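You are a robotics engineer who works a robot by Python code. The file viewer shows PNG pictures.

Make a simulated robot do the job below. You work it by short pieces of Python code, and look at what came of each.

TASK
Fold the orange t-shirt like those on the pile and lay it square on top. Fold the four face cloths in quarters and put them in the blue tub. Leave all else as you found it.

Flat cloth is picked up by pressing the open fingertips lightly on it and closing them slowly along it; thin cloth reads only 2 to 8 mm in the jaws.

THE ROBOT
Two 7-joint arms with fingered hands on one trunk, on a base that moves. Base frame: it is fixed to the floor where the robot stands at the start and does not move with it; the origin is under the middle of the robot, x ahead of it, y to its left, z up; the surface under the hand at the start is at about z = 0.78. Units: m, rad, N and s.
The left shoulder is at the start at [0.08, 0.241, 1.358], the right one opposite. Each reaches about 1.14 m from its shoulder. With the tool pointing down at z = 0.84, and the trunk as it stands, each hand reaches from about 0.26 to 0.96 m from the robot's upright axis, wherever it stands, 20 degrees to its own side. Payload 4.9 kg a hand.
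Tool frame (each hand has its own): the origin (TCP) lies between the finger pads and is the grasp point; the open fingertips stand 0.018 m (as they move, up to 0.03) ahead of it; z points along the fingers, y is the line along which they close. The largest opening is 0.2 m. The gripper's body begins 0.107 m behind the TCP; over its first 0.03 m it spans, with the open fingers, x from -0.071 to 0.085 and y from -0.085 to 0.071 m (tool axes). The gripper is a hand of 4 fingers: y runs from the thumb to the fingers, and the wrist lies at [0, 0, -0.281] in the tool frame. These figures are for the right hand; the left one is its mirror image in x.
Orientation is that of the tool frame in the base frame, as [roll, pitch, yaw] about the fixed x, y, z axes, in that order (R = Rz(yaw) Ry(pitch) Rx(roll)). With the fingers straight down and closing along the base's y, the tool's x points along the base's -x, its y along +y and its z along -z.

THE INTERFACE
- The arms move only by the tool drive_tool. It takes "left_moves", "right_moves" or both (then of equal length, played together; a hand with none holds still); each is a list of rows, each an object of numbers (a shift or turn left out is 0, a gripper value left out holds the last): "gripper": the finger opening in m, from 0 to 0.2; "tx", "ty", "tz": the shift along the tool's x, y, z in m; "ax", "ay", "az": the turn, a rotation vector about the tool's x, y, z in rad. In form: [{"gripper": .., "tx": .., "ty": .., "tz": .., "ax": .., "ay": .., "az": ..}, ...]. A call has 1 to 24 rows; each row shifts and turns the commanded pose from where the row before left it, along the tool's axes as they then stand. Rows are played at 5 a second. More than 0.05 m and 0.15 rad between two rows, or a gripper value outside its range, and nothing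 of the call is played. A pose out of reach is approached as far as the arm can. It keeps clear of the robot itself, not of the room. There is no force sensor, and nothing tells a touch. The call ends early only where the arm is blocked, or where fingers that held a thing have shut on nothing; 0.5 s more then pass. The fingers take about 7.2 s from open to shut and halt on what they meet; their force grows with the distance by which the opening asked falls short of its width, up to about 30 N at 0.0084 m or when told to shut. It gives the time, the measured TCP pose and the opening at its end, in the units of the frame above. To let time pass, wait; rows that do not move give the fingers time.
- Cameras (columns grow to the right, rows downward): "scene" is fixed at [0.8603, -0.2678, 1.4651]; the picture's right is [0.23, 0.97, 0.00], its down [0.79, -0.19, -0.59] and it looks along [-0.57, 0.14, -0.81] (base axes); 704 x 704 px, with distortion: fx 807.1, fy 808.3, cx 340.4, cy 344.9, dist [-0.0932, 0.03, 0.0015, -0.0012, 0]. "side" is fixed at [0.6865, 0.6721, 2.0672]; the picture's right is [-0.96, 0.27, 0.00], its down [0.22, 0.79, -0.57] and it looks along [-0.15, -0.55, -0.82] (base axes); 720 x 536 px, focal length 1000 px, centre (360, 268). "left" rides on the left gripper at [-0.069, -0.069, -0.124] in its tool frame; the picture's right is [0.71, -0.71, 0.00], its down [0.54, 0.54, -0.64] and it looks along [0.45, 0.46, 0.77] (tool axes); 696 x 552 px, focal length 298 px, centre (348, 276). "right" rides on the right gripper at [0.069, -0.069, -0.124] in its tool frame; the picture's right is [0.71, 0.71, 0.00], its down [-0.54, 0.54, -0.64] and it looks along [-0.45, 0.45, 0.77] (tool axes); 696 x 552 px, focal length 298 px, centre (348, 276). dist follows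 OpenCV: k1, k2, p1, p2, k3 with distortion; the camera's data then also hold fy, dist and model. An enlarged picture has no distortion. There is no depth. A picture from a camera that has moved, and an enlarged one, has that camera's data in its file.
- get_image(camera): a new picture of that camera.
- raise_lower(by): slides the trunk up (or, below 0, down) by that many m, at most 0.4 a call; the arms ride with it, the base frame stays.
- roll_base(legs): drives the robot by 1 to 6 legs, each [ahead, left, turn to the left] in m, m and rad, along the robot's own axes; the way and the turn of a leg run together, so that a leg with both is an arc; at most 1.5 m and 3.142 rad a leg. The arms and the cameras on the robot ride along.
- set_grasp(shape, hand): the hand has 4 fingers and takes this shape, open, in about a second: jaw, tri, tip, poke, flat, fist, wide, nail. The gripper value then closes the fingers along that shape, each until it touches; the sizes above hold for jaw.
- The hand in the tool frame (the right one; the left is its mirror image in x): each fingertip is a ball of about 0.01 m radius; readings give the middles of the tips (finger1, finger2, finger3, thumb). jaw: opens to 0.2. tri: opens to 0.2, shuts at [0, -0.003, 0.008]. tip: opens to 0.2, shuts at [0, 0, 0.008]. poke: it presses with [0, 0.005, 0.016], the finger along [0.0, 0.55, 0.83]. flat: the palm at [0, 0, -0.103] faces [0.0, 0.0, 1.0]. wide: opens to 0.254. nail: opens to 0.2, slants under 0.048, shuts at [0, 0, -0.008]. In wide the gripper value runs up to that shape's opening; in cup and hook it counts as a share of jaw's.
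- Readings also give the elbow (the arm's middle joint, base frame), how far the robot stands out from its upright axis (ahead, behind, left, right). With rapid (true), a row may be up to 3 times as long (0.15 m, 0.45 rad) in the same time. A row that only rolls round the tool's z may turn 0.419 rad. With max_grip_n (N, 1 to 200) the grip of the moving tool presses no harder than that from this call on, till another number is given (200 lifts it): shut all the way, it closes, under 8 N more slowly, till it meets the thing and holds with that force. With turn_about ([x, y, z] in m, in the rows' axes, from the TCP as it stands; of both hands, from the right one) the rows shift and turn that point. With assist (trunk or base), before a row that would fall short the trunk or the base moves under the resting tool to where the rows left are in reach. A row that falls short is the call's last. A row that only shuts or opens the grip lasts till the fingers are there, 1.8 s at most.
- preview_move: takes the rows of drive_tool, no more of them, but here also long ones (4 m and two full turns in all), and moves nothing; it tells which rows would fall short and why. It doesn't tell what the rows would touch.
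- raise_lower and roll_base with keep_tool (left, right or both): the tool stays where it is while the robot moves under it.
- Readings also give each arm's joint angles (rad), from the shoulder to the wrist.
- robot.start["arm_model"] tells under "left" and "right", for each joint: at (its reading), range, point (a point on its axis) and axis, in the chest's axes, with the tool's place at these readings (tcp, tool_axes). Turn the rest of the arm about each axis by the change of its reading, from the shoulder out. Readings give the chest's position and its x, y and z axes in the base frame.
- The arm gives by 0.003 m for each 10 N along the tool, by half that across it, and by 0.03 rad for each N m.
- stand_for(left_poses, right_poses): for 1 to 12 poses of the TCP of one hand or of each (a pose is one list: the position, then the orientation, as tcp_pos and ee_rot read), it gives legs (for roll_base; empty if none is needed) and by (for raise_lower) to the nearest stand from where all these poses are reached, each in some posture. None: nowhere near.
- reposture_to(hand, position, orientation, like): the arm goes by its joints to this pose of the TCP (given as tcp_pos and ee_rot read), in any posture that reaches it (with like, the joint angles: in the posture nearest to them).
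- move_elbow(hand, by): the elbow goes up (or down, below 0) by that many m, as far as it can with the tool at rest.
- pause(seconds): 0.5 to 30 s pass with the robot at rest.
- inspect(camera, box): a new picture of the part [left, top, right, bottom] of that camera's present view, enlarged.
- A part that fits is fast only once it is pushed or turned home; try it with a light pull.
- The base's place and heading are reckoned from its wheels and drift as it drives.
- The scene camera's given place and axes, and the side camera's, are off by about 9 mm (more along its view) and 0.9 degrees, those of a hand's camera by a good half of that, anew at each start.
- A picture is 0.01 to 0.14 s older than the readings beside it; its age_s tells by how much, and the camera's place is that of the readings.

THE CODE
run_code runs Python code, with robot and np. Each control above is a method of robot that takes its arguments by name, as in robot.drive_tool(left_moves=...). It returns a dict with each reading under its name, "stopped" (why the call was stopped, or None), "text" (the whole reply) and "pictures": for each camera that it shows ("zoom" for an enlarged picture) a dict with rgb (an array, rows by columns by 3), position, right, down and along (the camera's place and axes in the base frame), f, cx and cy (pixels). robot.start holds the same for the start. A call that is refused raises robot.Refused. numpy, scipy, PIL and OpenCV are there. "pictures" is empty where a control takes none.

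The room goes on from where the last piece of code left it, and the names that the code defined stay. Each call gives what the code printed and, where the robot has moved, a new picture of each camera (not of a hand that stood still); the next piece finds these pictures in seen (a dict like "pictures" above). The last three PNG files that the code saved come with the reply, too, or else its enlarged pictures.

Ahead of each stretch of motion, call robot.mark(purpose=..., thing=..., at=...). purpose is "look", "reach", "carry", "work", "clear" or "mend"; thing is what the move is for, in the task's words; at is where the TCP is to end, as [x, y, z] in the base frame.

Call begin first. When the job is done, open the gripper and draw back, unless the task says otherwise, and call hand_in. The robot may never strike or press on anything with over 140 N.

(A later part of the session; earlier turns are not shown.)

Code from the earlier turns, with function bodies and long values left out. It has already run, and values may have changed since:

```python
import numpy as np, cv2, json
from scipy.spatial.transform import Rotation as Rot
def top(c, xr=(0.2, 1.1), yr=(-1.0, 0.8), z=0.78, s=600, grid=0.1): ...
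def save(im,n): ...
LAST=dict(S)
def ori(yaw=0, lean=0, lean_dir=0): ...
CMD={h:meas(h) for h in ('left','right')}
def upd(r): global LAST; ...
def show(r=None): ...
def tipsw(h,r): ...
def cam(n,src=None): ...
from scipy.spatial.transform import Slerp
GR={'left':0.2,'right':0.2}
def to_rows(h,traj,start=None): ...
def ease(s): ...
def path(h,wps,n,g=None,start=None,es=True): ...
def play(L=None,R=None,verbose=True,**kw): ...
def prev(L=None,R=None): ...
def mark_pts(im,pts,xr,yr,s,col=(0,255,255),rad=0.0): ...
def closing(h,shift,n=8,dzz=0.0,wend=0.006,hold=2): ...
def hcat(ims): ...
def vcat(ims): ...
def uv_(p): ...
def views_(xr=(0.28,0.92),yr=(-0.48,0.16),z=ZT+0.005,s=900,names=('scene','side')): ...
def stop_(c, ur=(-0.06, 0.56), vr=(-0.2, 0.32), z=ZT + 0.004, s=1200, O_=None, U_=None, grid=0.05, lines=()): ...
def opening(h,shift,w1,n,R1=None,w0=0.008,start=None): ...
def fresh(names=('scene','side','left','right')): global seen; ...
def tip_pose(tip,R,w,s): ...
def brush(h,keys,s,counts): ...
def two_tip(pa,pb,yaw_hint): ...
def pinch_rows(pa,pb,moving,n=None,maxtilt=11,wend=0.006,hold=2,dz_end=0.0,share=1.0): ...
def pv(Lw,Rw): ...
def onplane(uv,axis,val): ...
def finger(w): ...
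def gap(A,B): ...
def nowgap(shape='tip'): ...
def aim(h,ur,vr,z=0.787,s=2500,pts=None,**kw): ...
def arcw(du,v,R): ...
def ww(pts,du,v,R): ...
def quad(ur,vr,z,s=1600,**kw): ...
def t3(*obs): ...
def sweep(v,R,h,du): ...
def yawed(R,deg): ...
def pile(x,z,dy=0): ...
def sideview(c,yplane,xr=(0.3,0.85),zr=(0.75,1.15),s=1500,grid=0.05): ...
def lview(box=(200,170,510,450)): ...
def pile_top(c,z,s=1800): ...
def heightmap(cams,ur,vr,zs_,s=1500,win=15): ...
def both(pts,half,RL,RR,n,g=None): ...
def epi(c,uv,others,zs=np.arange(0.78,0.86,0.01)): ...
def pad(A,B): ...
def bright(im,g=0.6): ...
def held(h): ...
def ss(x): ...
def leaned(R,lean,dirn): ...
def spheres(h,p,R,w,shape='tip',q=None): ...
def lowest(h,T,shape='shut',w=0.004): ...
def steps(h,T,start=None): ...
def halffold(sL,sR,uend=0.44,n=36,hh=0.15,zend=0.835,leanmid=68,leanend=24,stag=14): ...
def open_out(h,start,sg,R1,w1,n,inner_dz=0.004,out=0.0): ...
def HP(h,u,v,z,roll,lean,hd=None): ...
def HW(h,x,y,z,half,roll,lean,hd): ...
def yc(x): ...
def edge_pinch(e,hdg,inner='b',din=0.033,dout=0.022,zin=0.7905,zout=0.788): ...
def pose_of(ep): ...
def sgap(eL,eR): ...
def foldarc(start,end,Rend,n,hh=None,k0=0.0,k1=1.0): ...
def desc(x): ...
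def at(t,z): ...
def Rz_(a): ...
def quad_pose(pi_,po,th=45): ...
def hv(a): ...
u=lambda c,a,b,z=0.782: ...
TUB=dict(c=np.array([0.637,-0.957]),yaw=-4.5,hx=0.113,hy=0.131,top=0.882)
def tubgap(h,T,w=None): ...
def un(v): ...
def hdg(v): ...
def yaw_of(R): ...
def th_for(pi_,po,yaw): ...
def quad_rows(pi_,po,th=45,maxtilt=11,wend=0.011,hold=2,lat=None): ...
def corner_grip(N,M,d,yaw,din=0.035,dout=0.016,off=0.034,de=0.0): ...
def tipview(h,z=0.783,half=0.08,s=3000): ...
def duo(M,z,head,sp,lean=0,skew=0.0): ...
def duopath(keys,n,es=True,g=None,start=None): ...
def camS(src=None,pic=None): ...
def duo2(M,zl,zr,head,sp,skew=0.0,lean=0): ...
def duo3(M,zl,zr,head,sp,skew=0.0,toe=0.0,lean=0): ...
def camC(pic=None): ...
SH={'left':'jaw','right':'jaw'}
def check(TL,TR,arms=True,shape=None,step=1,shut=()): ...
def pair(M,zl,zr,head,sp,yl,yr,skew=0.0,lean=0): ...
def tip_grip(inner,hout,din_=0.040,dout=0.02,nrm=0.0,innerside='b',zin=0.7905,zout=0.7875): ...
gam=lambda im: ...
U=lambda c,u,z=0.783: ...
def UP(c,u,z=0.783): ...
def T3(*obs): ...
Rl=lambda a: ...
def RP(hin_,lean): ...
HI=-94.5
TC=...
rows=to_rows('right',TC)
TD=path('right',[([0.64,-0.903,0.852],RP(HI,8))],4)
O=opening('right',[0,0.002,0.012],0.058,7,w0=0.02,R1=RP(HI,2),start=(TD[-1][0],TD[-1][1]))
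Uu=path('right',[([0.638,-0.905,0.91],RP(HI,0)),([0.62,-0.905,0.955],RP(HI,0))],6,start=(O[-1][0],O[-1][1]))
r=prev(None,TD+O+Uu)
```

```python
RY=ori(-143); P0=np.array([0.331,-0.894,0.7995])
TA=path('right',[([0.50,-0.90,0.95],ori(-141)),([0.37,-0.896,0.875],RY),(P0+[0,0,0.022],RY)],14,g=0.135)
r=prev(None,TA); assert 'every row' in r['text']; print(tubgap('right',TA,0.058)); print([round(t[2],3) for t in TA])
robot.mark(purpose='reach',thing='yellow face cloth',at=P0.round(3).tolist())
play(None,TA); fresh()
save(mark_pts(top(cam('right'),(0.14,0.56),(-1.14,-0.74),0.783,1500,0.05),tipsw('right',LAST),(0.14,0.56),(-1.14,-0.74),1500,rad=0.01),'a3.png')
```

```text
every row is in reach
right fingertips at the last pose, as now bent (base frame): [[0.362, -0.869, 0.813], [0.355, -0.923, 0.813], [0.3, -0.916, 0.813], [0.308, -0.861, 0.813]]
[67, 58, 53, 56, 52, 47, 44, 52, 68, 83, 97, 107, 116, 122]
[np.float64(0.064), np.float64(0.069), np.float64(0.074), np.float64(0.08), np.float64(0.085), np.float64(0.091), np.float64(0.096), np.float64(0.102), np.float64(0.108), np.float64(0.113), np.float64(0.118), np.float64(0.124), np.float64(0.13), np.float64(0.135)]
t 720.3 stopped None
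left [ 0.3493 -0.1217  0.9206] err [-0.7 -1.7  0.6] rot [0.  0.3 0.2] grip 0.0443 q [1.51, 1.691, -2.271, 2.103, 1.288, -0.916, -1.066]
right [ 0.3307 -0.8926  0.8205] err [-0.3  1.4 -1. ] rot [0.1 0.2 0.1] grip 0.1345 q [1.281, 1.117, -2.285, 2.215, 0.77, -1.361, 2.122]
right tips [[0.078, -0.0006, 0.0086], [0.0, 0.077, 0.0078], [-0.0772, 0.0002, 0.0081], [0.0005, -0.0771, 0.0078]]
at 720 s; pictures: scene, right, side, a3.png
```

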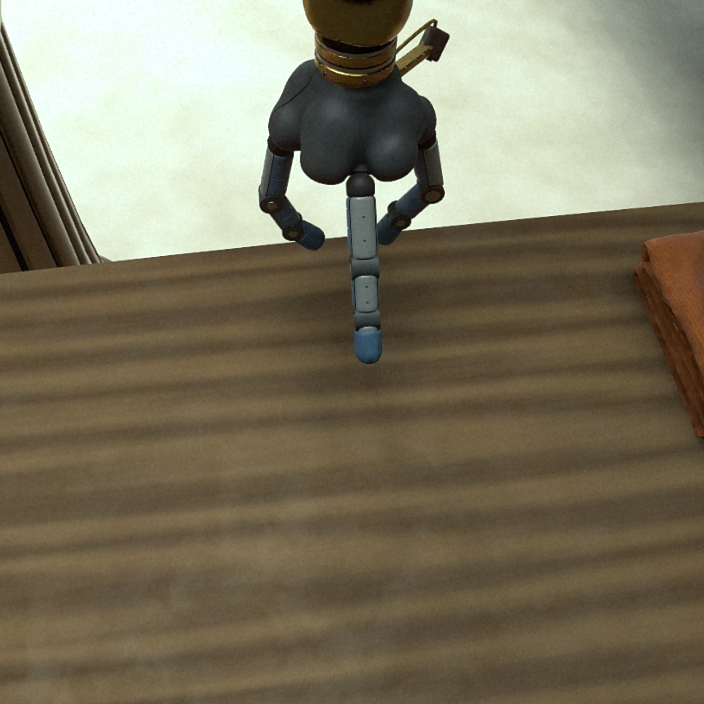

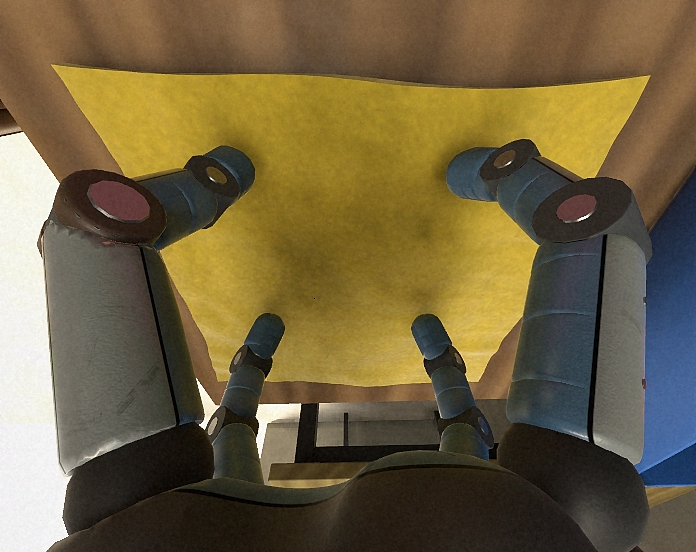

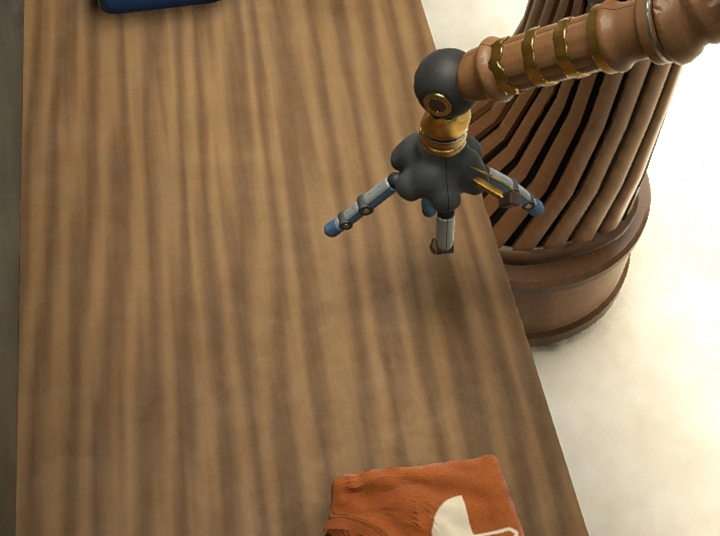

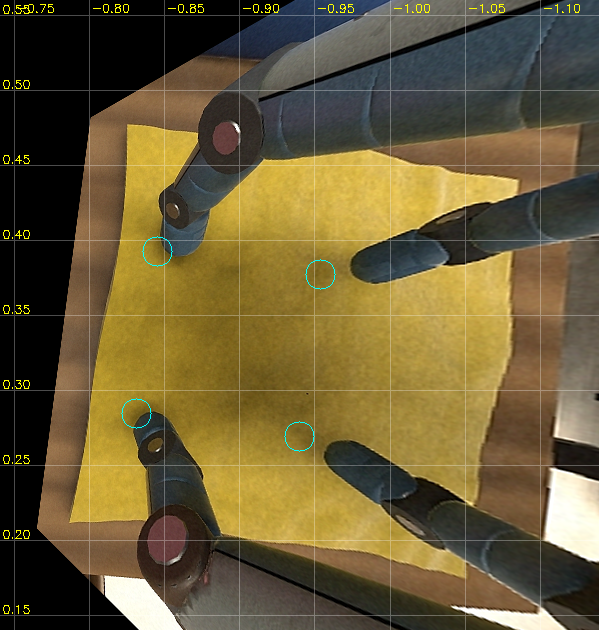

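```python
P1=np.array([0.36,-0.564,0.7995]); RY1=ori(-134.5)
TP=path('right',[(P0,RY)],3)
TS=path('right',[((P0+P1)/2+[0.004,0,0],ori(-139)),(P1,RY1)],18,start=(P0,RY))
r=prev(None,TP+TS); assert 'every row' in r['text']; print(check(None,TP+TS,step=5))
robot.mark(purpose='carry',thing='yellow face cloth',at=P1.round(3).tolist())
play(None,TP+TS[:6]); fresh()
```

```text
every row is in reach
right fingertips at the last pose, as now bent (base frame): [[0.415, -0.507, 0.79], [0.416, -0.616, 0.791], [0.307, -0.617, 0.791], [0.306, -0.508, 0.791]]
gaps mm [352, 352, 352, 323, 249] q {'left': [1.51, 1.69, -2.27, 2.1, 1.29, -0.91, -1.07], 'right': [0.42, 0.78, -1.84, 1.83, 0.74, -1.57, 2.3]}
249
t 722.5 stopped None
left [ 0.3493 -0.1216  0.9203] err [-0.7 -1.6  0.3] rot [0.  0.3 0.2] grip 0.0443 q [1.51, 1.691, -2.271, 2.103, 1.288, -0.916, -1.065]
right [ 0.3429 -0.7982  0.801 ] err [0.1 0.8 1.5] rot [-0.3 -0.2 -0.5] grip 0.1348 q [1.08, 0.963, -2.218, 2.131, 0.714, -1.457, 2.211]
right tips [[0.0772, 0.0003, 0.0078], [0.0, 0.077, 0.0078], [-0.0778, 0.0005, 0.0087], [0.0005, -0.0771, 0.0078]]
at 722 s; pictures: scene, right, side
```

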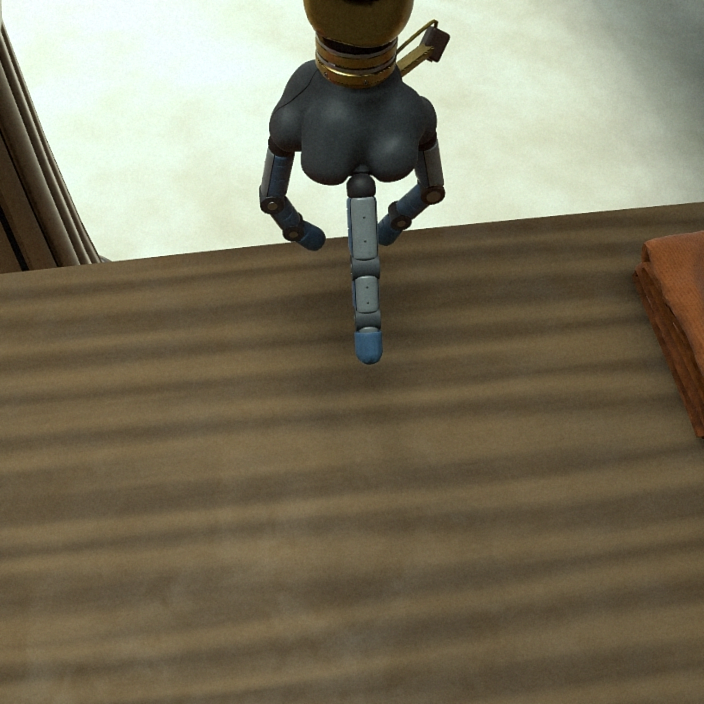

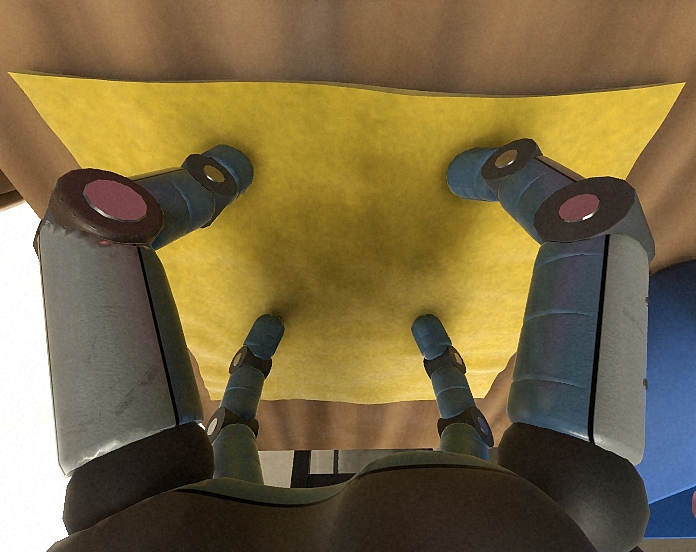

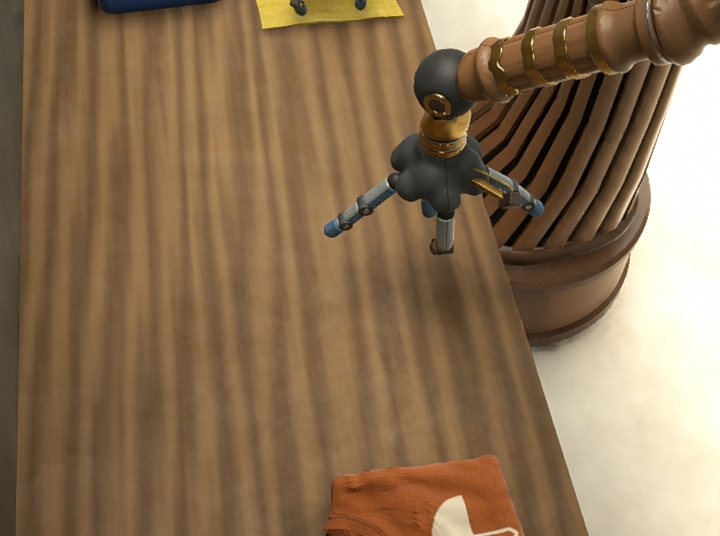

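```python
play(None,TS[6:],verbose=False)
robot.mark(purpose='reach',thing='yellow face cloth',at=[0.47,-0.71,0.80])
TU=path('right',[(P1+[0.002,-0.003,0.03],RY1),([0.42,-0.66,0.885],ori(-117))],7)
TU=[(p_,R_,0.135+0.0055*(i+1) if i>1 else None) for i,(p_,R_,_) in enumerate(TU)]
TU=[(p_,R_,None if g is None else g-0.011) for p_,R_,g in TU]
r=prev(None,TU); assert 'every row' in r['text']
print('open',tubgap('right',TU[-1:],0.2))
play(None,TU,verbose=False)
upd(robot.set_grasp(shape='tip',hand='right')); SH['right']='tip'; GR['right']=0.2; show(); fresh()
xr=(0.17,0.56); yr=(-0.80,-0.41)
save(hcat([top(cam('right'),xr,yr,0.783,1500,0.05),top(camS(),xr,yr,0.783,1500,0.05)]),'a3.png')
```

```text
every row is in reach
right fingertips at the last pose, as now bent (base frame): [[0.456, -0.589, 0.875], [0.489, -0.693, 0.876], [0.386, -0.727, 0.876], [0.352, -0.623, 0.876]]
open [115]
t 728.2 stopped None
left [ 0.3493 -0.1213  0.9204] err [-0.7 -1.3  0.4] rot [0.  0.3 0.2] grip 0.0443 q [1.511, 1.693, -2.271, 2.105, 1.29, -0.916, -1.066]
right [ 0.4204 -0.6583  0.8846] err [ 0.4  1.7 -0.4] rot [ 0.1 -0.1 -0.2] grip 0.1996 q [0.63, 0.935, -1.812, 1.997, 0.897, -1.639, 1.901]
at 728 s; pictures: scene, right, side, a3.png
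```

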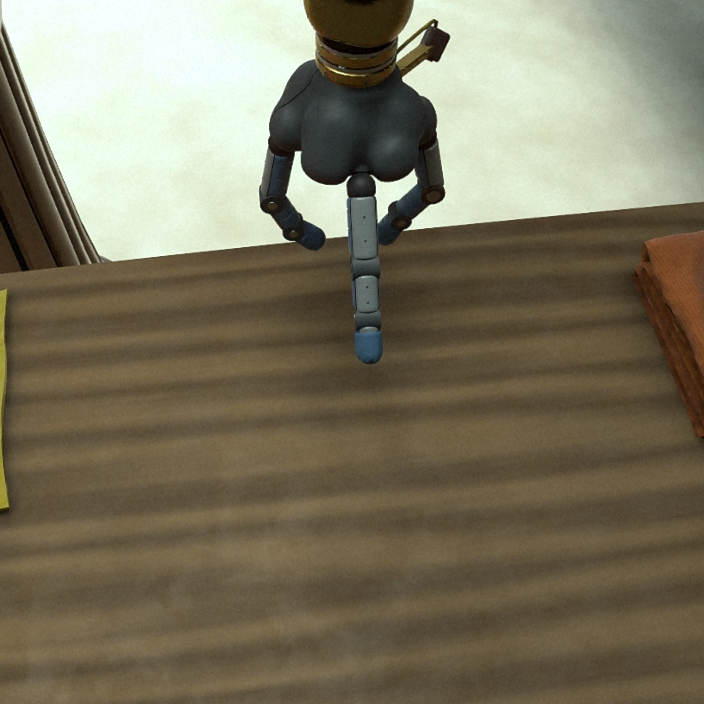

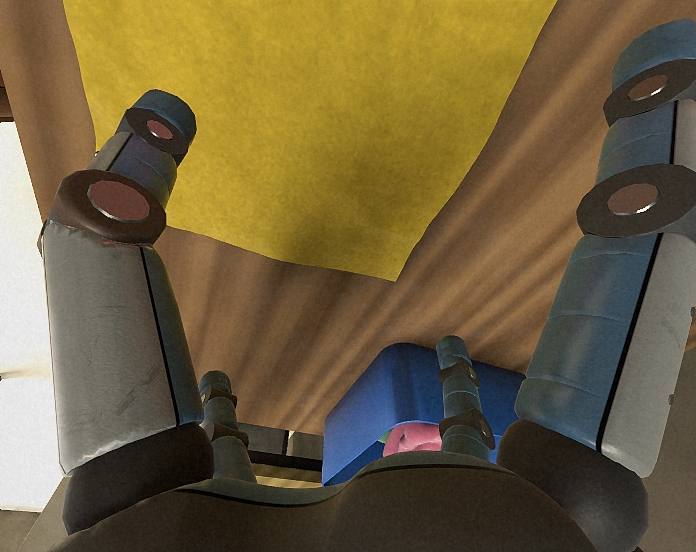

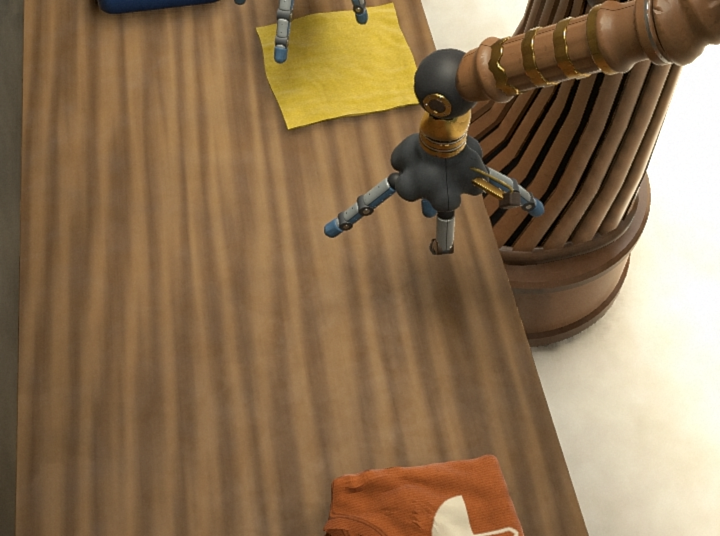

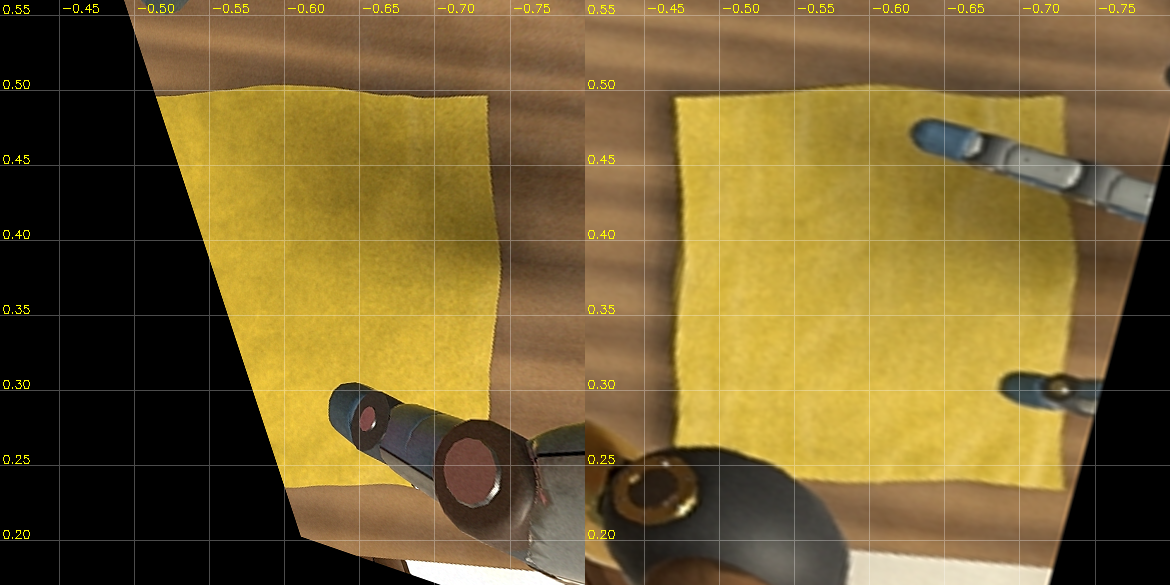

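```python
gL=tip_grip([0.449,-0.498],-27,din_=0.047,dout=0.018,nrm=0,innerside='a')
gR=tip_grip([0.449,-0.696],-27,din_=0.047,dout=0.018,nrm=0,innerside='a')
pL,RL,wL=pose_of(gL); pR,RR,wR=pose_of(gR); print(pL,yaw_of(RL),wL,pR,yaw_of(RR))
n=int(np.ceil((0.2-wR)/0.0055))+1
Ql=Slerp([0,1],Rot.from_matrix([CMD['left'][1],RL]))
TL=path('left',[([0.43,-0.36,0.895],Ql(0.75).as_matrix()),(pL+[-0.004,0.025,0.048],RL),(pL+[0,0,0.022],RL)],n,g=wL)
TR=path('right',[(pR+[-0.012,0.008,0.05],RR),(pR+[0,0,0.022],RR)],n,g=wR)
r=prev(TL,TR); print(check(TL,TR,step=3)); print(lowest('right',TR,'tip',0.2)[::4])
Sx=spheres('right',pR,RR,wR,'tip'); A_=np.stack([hv(TUB['yaw']),hv(TUB['yaw']+90)]); q_=np.abs((Sx[:,:2]-TUB['c'])@A_.T)-[TUB['hx'],TUB['hy']]; print('tub',(np.linalg.norm(np.maximum(q_,0),axis=1)-Sx[:,3])[Sx[:,2]<0.9].min())
```

```text
[ 0.4818 -0.5147  0.797 ] -116.99999999999999 0.0530128644559201 [ 0.4818 -0.7127  0.797 ] -116.99999999999999
every row is in reach
left fingertips at the last pose, as now bent (base frame): [[0.416, -0.646, 0.832], [0.51, -0.53, 0.809], [0.547, -0.388, 0.83], [0.453, -0.501, 0.812]]
right fingertips at the last pose, as now bent (base frame): [[0.547, -0.586, 0.827], [0.58, -0.761, 0.806], [0.418, -0.84, 0.83], [0.385, -0.661, 0.814]]
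gaps mm [348, 326, 296, 258, 216, 173, 116, 61, 33, 21] q {'left': [0.76, 1.1, -1.98, 1.81, 1.03, -1.37, 0.74], 'right': [0.71, 0.93, -1.84, 1.78, 0.93, -1.48, 1.66]}
21
[0.866, 0.862, 0.855, 0.844, 0.831, 0.818, 0.806]
tub 0.06017901287453993
at 728 s; pictures: scene, side
```

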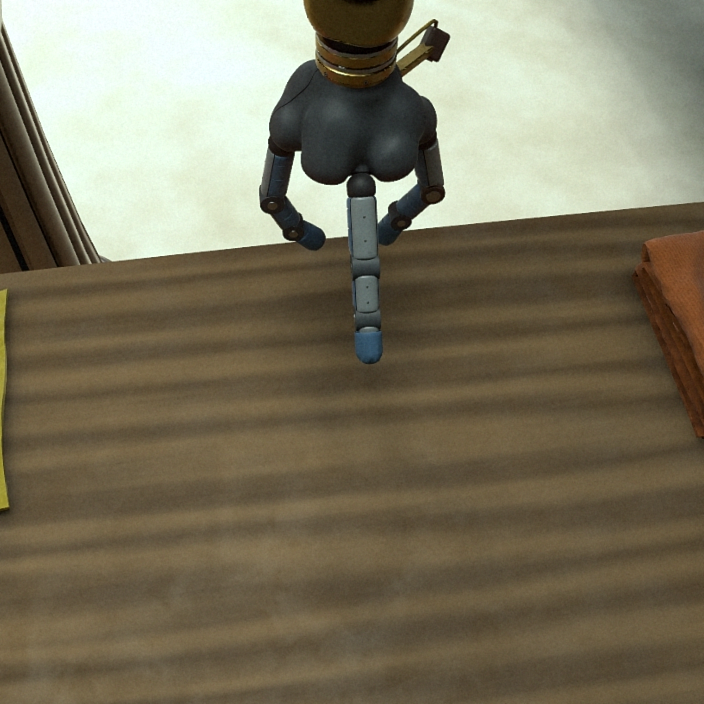

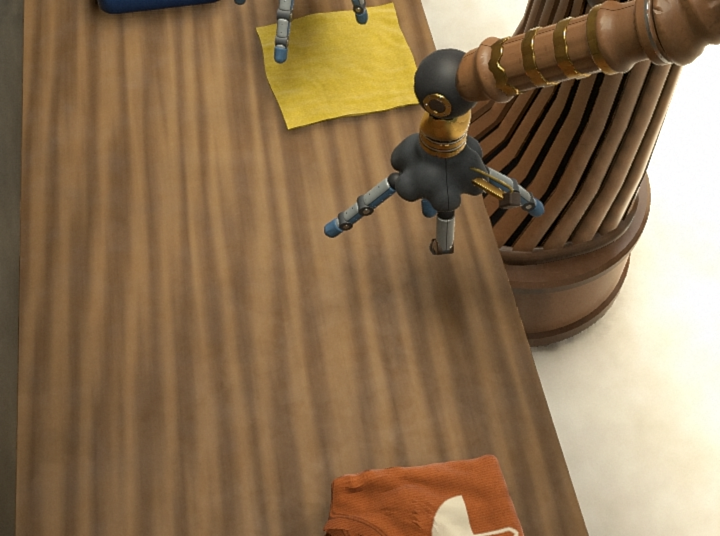

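```python
robot.mark(purpose='reach',thing='yellow face cloth',at=pL.round(3).tolist())
play(TL,TR); fresh()
save(hcat([tipview('left',0.783,0.08),tipview('right',0.783,0.08)]),'a1.png')
```

```text
t 735.5 stopped None
left [ 0.4823 -0.5158  0.819 ] err [ 0.5 -1.1  0. ] rot [-0.   0.2 -0.1] grip 0.0536 q [0.771, 1.091, -1.974, 1.815, 1.023, -1.374, 0.728]
right [ 0.4829 -0.7113  0.8189] err [ 1.1  1.4 -0.1] rot [-0.2  0.1 -0.1] grip 0.0536 q [0.7, 0.934, -1.836, 1.775, 0.932, -1.484, 1.669]
left tips [[-0.1461, 0.0002, -0.0137], [0.001, 0.0363, 0.0091], [0.1446, 0.0001, -0.011], [-0.0002, -0.0364, 0.0083]]
right tips [[0.1414, 0.0001, -0.0084], [-0.0006, 0.0358, 0.0076], [-0.1464, -0.0004, -0.0138], [0.0002, -0.0365, 0.0086]]
at 736 s; pictures: scene, right, left, side, a1.png
```

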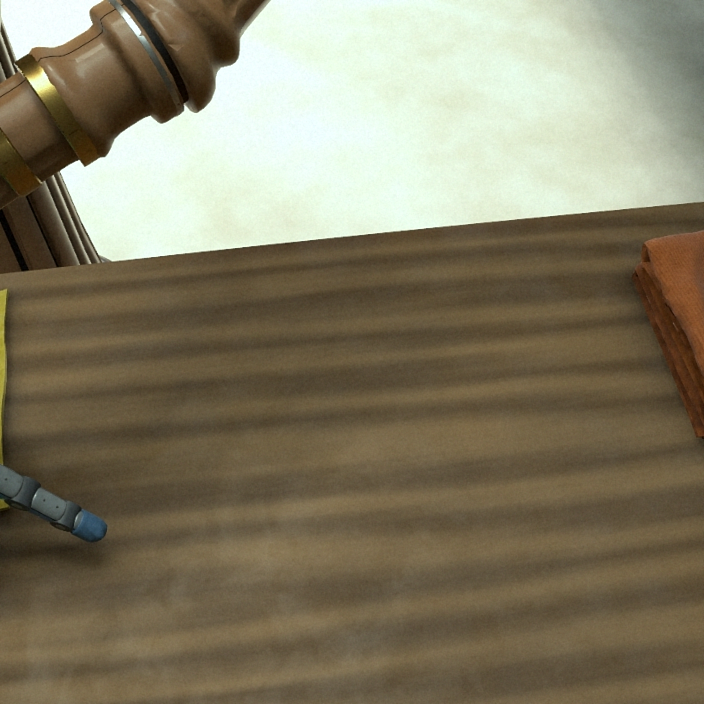

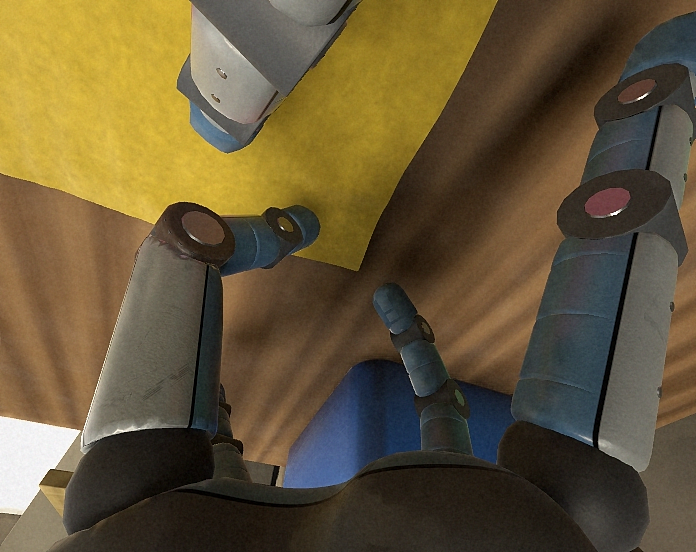

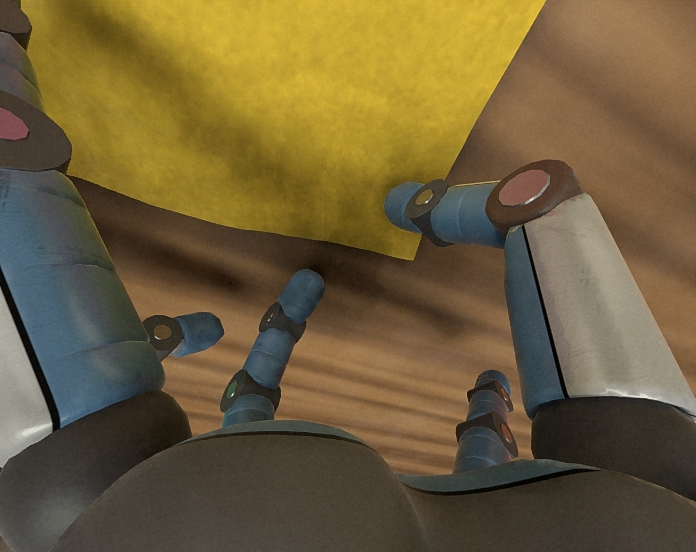

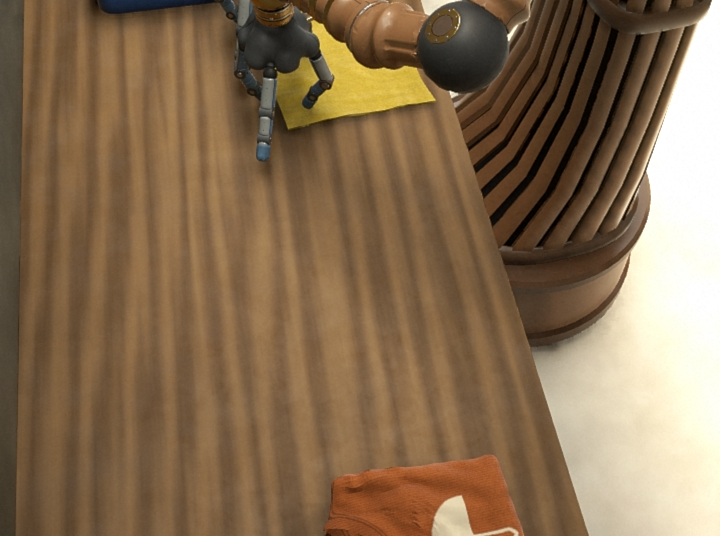

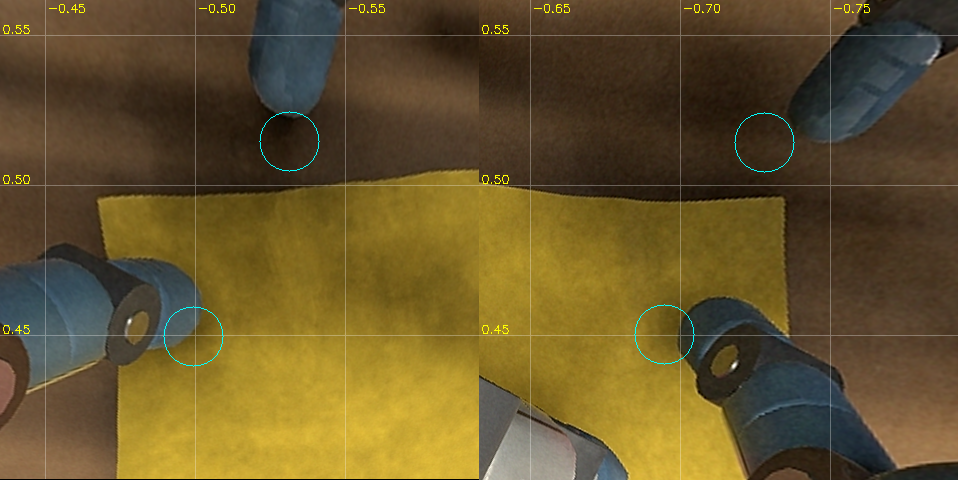

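```python
DL=path('left',[(pL,RL)],3,g=wL); DR=path('right',[(pR,RR)],3,g=wR)
PL=pinch_rows(*gL,maxtilt=11,dz_end=-0.001); PR=pinch_rows(*gR,maxtilt=11,dz_end=-0.001)
eL=np.array([0.263,PL[-1][0][1],0.82]); eR=np.array([0.263,PR[-1][0][1],0.82])
ReL=leaned(ori(243),14,0); ReR=leaned(ori(-117),14,0)
AL=foldarc(PL[-1][:2],eL,ReL,18,hh=0.08); AR=foldarc(PR[-1][:2],eR,ReR,18,hh=0.08)
print(PL[-1][0],PR[-1][0]); print(lowest('left',AL)[-3:],lowest('right',AR)[-3:])
r=prev(DL+PL+AL,DR+PR+AR); assert 'every row' in r['text']; print(check(DL+PL+AL,DR+PR+AR,step=3))
robot.mark(purpose='work',thing='yellow face cloth',at=eL.round(3).tolist())
play(DL+PL+AL[:4],DR+PR+AR[:4]); fresh()
```

```text
[ 0.4613 -0.5043  0.7959] [ 0.4613 -0.7023  0.7959]
[0.803, 0.794, 0.788] [0.803, 0.794, 0.788]
every row is in reach
left fingertips at the last pose, as now bent (base frame): [[0.195, -0.636, 0.817], [0.296, -0.522, 0.82], [0.324, -0.377, 0.846], [0.234, -0.489, 0.804]]
right fingertips at the last pose, as now bent (base frame): [[0.324, -0.575, 0.843], [0.297, -0.717, 0.819], [0.196, -0.83, 0.816], [0.235, -0.684, 0.803]]
gaps mm [21, 21, 21, 20, 20, 20, 20, 20, 20, 21, 21, 21] q {'left': [1.03, 1.05, -2.53, 2.37, 0.28, -1.47, 1.25], 'right': [0.85, 0.88, -2.39, 2.3, 0.31, -1.62, 2.23]}
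20
t 740.4 stopped None
left [ 0.4479 -0.5053  0.8397] err [-0.5 -1.   0.2] rot [ 0.1  0.  -0.1] grip 0.0127 q [0.799, 1.121, -1.995, 1.911, 1.051, -1.436, 0.785]
right [ 0.4491 -0.7007  0.8388] err [ 0.7  1.6 -0.7] rot [ 0.2 -0.2 -0.1] grip 0.0164 q [0.738, 0.922, -1.841, 1.866, 0.962, -1.518, 1.703]
left tips [[-0.1144, 0.0004, 0.0056], [0.0006, 0.0057, 0.0006], [0.1153, 0.0003, 0.0073], [0.0, -0.0078, 0.0044]]
right tips [[0.1159, 0.0, 0.0059], [0.0002, 0.0126, 0.0024], [-0.1151, 0.0009, 0.0058], [0.0006, -0.0089, 0.0042]]
at 741 s; pictures: scene, right, left, side
```

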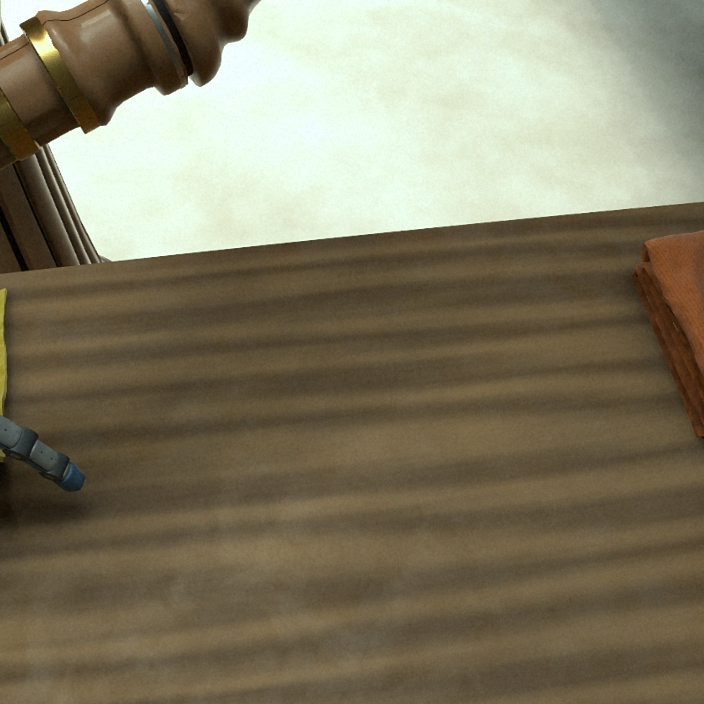

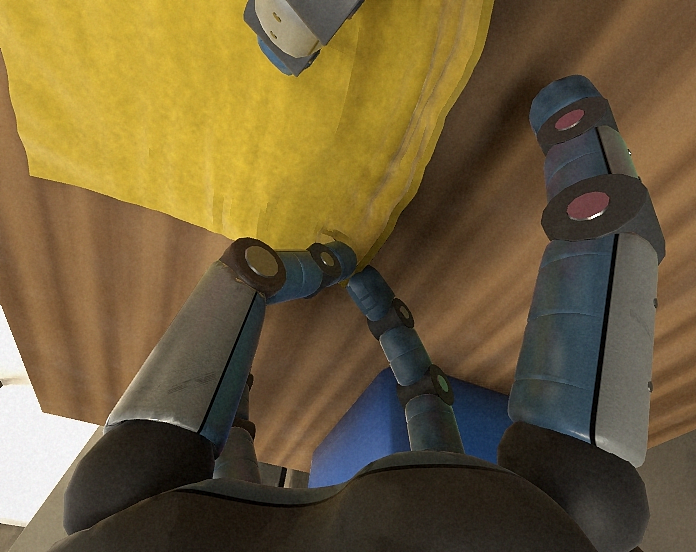

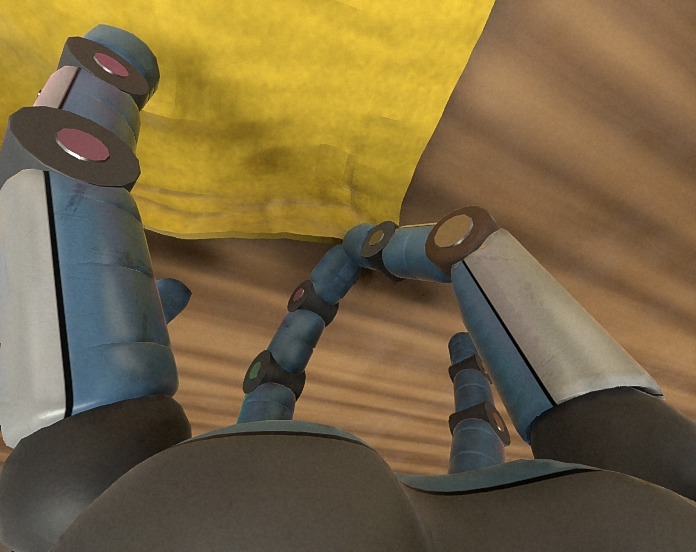

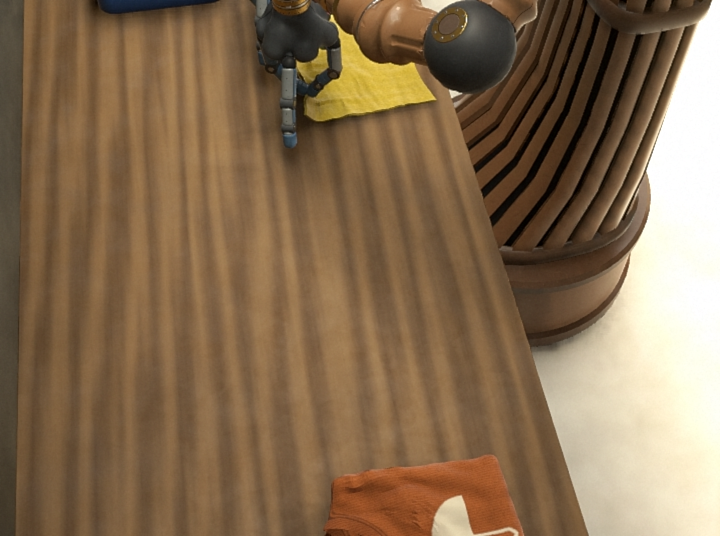

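```python
save(robot.inspect(camera='left',box=[270,160,450,310])['pictures']['zoom']['rgb'],'a1.png')
save(robot.inspect(camera='right',box=[280,170,460,320])['pictures']['zoom']['rgb'],'a2.png')
save(robot.inspect(camera='side',box=[260,40,380,140])['pictures']['zoom']['rgb'],'a3.png')
```

```text
at 741 s; pictures: a1.png, a2.png, a3.png
```

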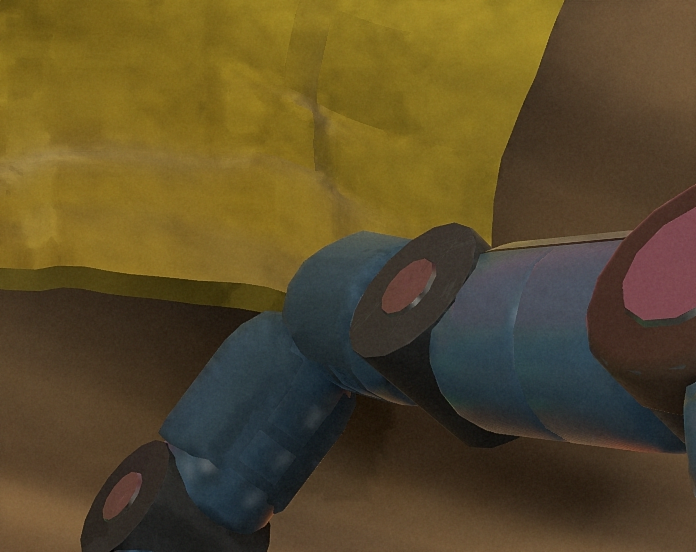

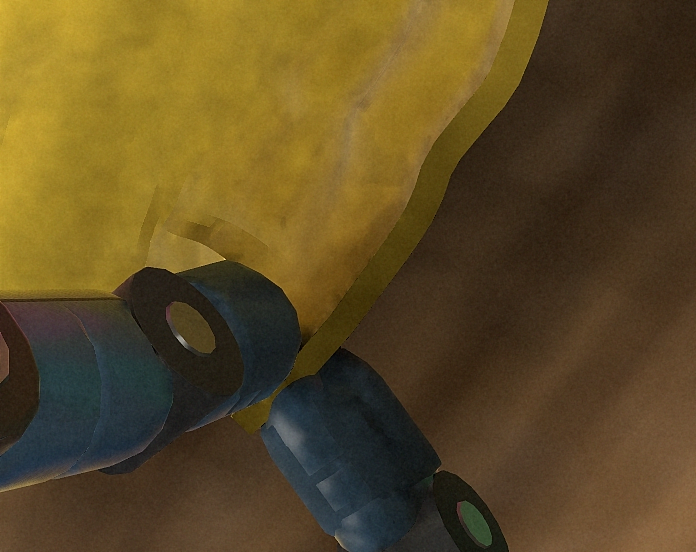

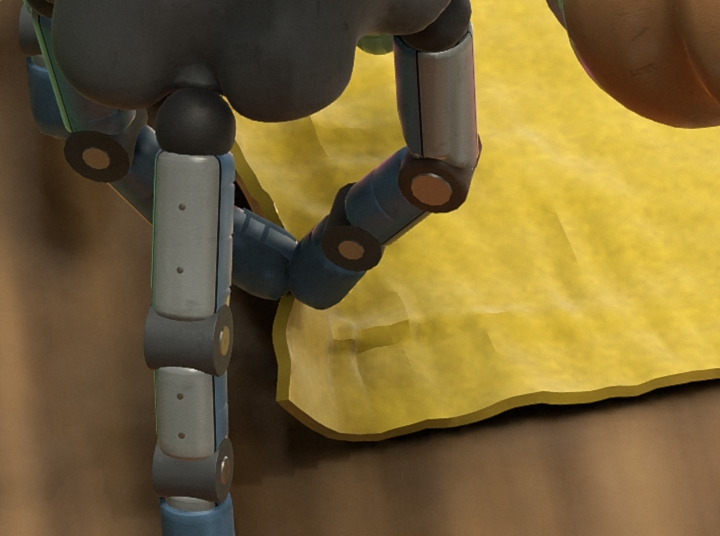

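```python
eL=np.array([0.254,PL[-1][0][1],0.82]); eR=np.array([0.254,PR[-1][0][1],0.82])
AL=foldarc(PL[-1][:2],eL,ReL,18,hh=0.085); AR=foldarc(PR[-1][:2],eR,ReR,18,hh=0.085)
r=prev(AL[4:],AR[4:]); assert 'every row' in r['text']; print(check(AL[4:],AR[4:],step=3,shut=('left','right')))
play(AL[4:],AR[4:]); fresh()
xr=(0.17,0.44); yr=(-0.79,-0.42)
save(vcat([hcat([top(cam('left'),xr,yr,0.786,1600,0.05),top(cam('right'),xr,yr,0.786,1600,0.05)]),top(camS(),xr,yr,0.786,1600,0.05)]),'a3.png')
```

```text
every row is in reach
left fingertips at the last pose, as now bent (base frame): [[0.205, -0.608, 0.801], [0.259, -0.509, 0.82], [0.306, -0.403, 0.826], [0.248, -0.502, 0.814]]
right fingertips at the last pose, as now bent (base frame): [[0.307, -0.597, 0.826], [0.266, -0.706, 0.819], [0.205, -0.803, 0.8], [0.249, -0.697, 0.813]]
gaps mm [20, 20, 21, 21, 21, 21] q {'left': [1.02, 1.05, -2.55, 2.38, 0.27, -1.48, 1.28], 'right': [0.85, 0.87, -2.41, 2.31, 0.3, -1.63, 2.24]}
20
t 744.2 stopped None
left [ 0.2535 -0.5054  0.8198] err [-0.5 -1.1 -0.2] rot [ 0.2 -0.1  0. ] grip 0.0127 q [1.014, 1.049, -2.555, 2.382, 0.262, -1.48, 1.283]
right [ 0.2549 -0.7007  0.8192] err [ 0.9  1.6 -0.8] rot [-0.2 -0.1  0.1] grip 0.0164 q [0.834, 0.869, -2.407, 2.299, 0.297, -1.632, 2.25]
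left tips [[-0.1144, 0.0004, 0.0056], [0.0006, 0.0057, 0.0006], [0.1153, 0.0003, 0.0073], [0.0, -0.0078, 0.0044]]
right tips [[0.1159, 0.0, 0.0059], [0.0002, 0.0126, 0.0024], [-0.1151, 0.0009, 0.0058], [0.0006, -0.0089, 0.0042]]
at 744 s; pictures: scene, right, left, side, a3.png
```

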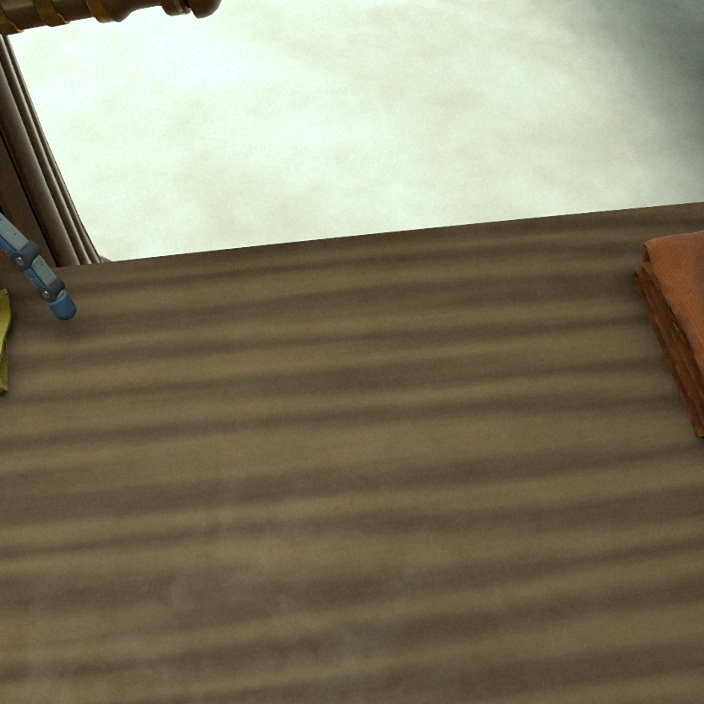

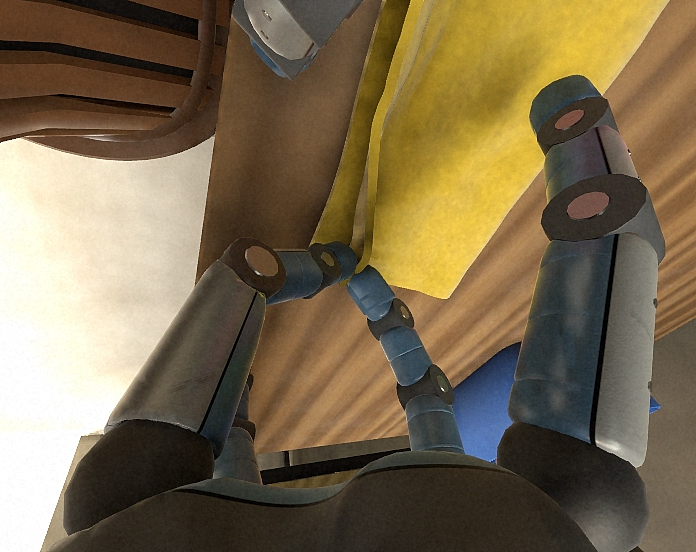

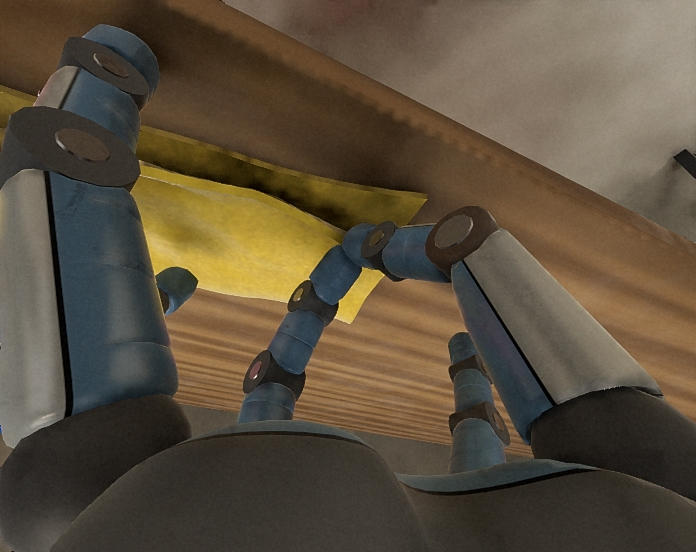

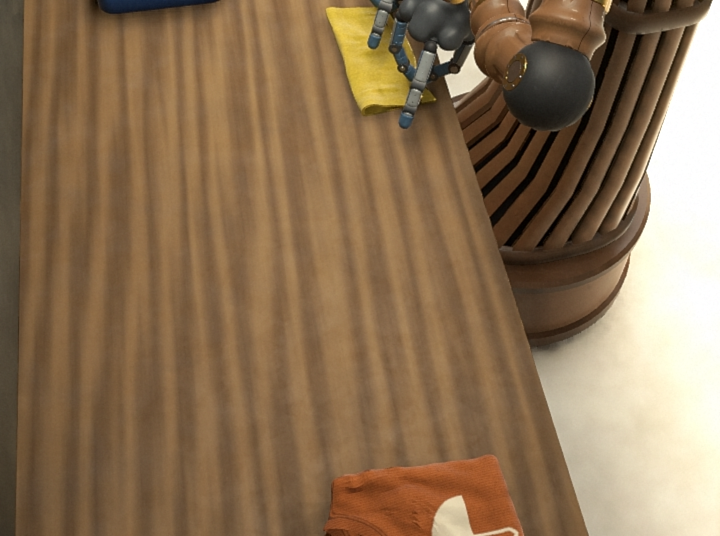

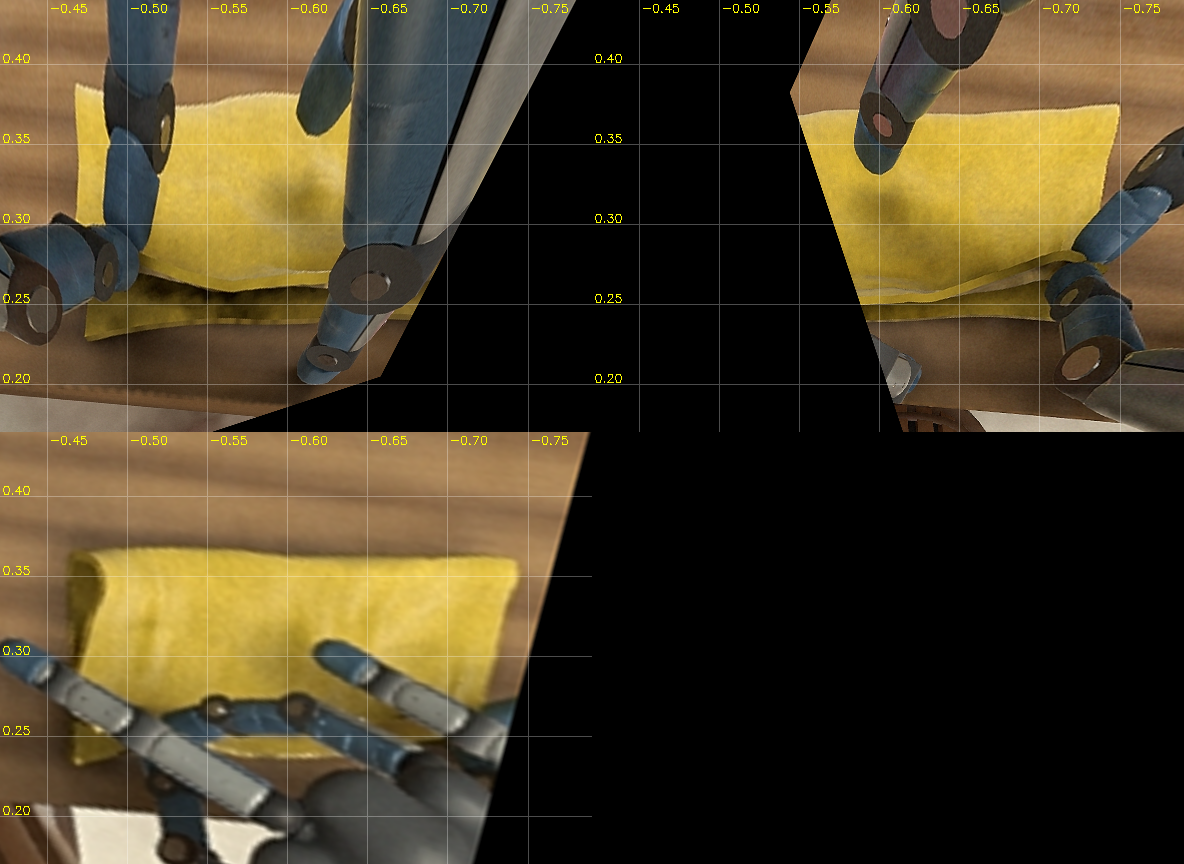

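```python
OL=opening('left',[-0.021,0.012,-0.003],0.04,6,R1=leaned(ori(243),8,0),w0=0.01)
OR=opening('right',[-0.021,0.002,-0.003],0.04,6,R1=leaned(ori(-117),8,0),w0=0.012)
UL=path('left',[(OL[-1][0]+[0,0.012,0.035],leaned(ori(243),4,0)),([0.27,-0.36,0.905],ori(225)),([0.33,-0.22,0.93],ori(190))],16,start=OL[-1][:2])
UR=path('right',[(OR[-1][0]+[0,-0.008,0.035],leaned(ori(-117),4,0)),([0.255,-0.725,0.868],ori(-80)),([0.282,-0.712,0.845],ori(-2))],16,start=OR[-1][:2])
UR=[(p_,R_,min(0.057,0.04+0.0057*(i+1))) for i,(p_,R_,_) in enumerate(UR)]
print(max(np.linalg.norm([r['ax'],r['ay'],r['az']]) for r in to_rows('right',OR+UR)))
r=prev(OL+UL,OR+UR); print(check(OL+UL,OR+UR,step=1)); print(lowest('left',OL,'tip'),lowest('right',OR,'tip'))
```

```text
0.17150487841606535
every row is in reach
left fingertips at the last pose, as now bent (base frame): [[0.216, -0.242, 0.924], [0.331, -0.227, 0.929], [0.443, -0.201, 0.923], [0.328, -0.214, 0.926]]
right fingertips at the last pose, as now bent (base frame): [[0.167, -0.706, 0.838], [0.283, -0.698, 0.841], [0.398, -0.714, 0.838], [0.282, -0.718, 0.84]]
gaps mm [23, 24, 26, 27, 29, 31, 37, 45, 54, 71, 73, 78, 100, 135, 180, 228, 277, 313, 323, 332, 340, 345] q {'left': [1.12, 1.93, -2.56, 2.29, 1.11, -0.61, -0.18], 'right': [0.43, 1.41, -2.37, 2.25, 0.87, -1.1, 0.54]}
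23
[0.798, 0.797, 0.796, 0.796, 0.795, 0.795] [0.798, 0.797, 0.796, 0.796, 0.795, 0.795]
at 744 s; pictures: scene, side
```

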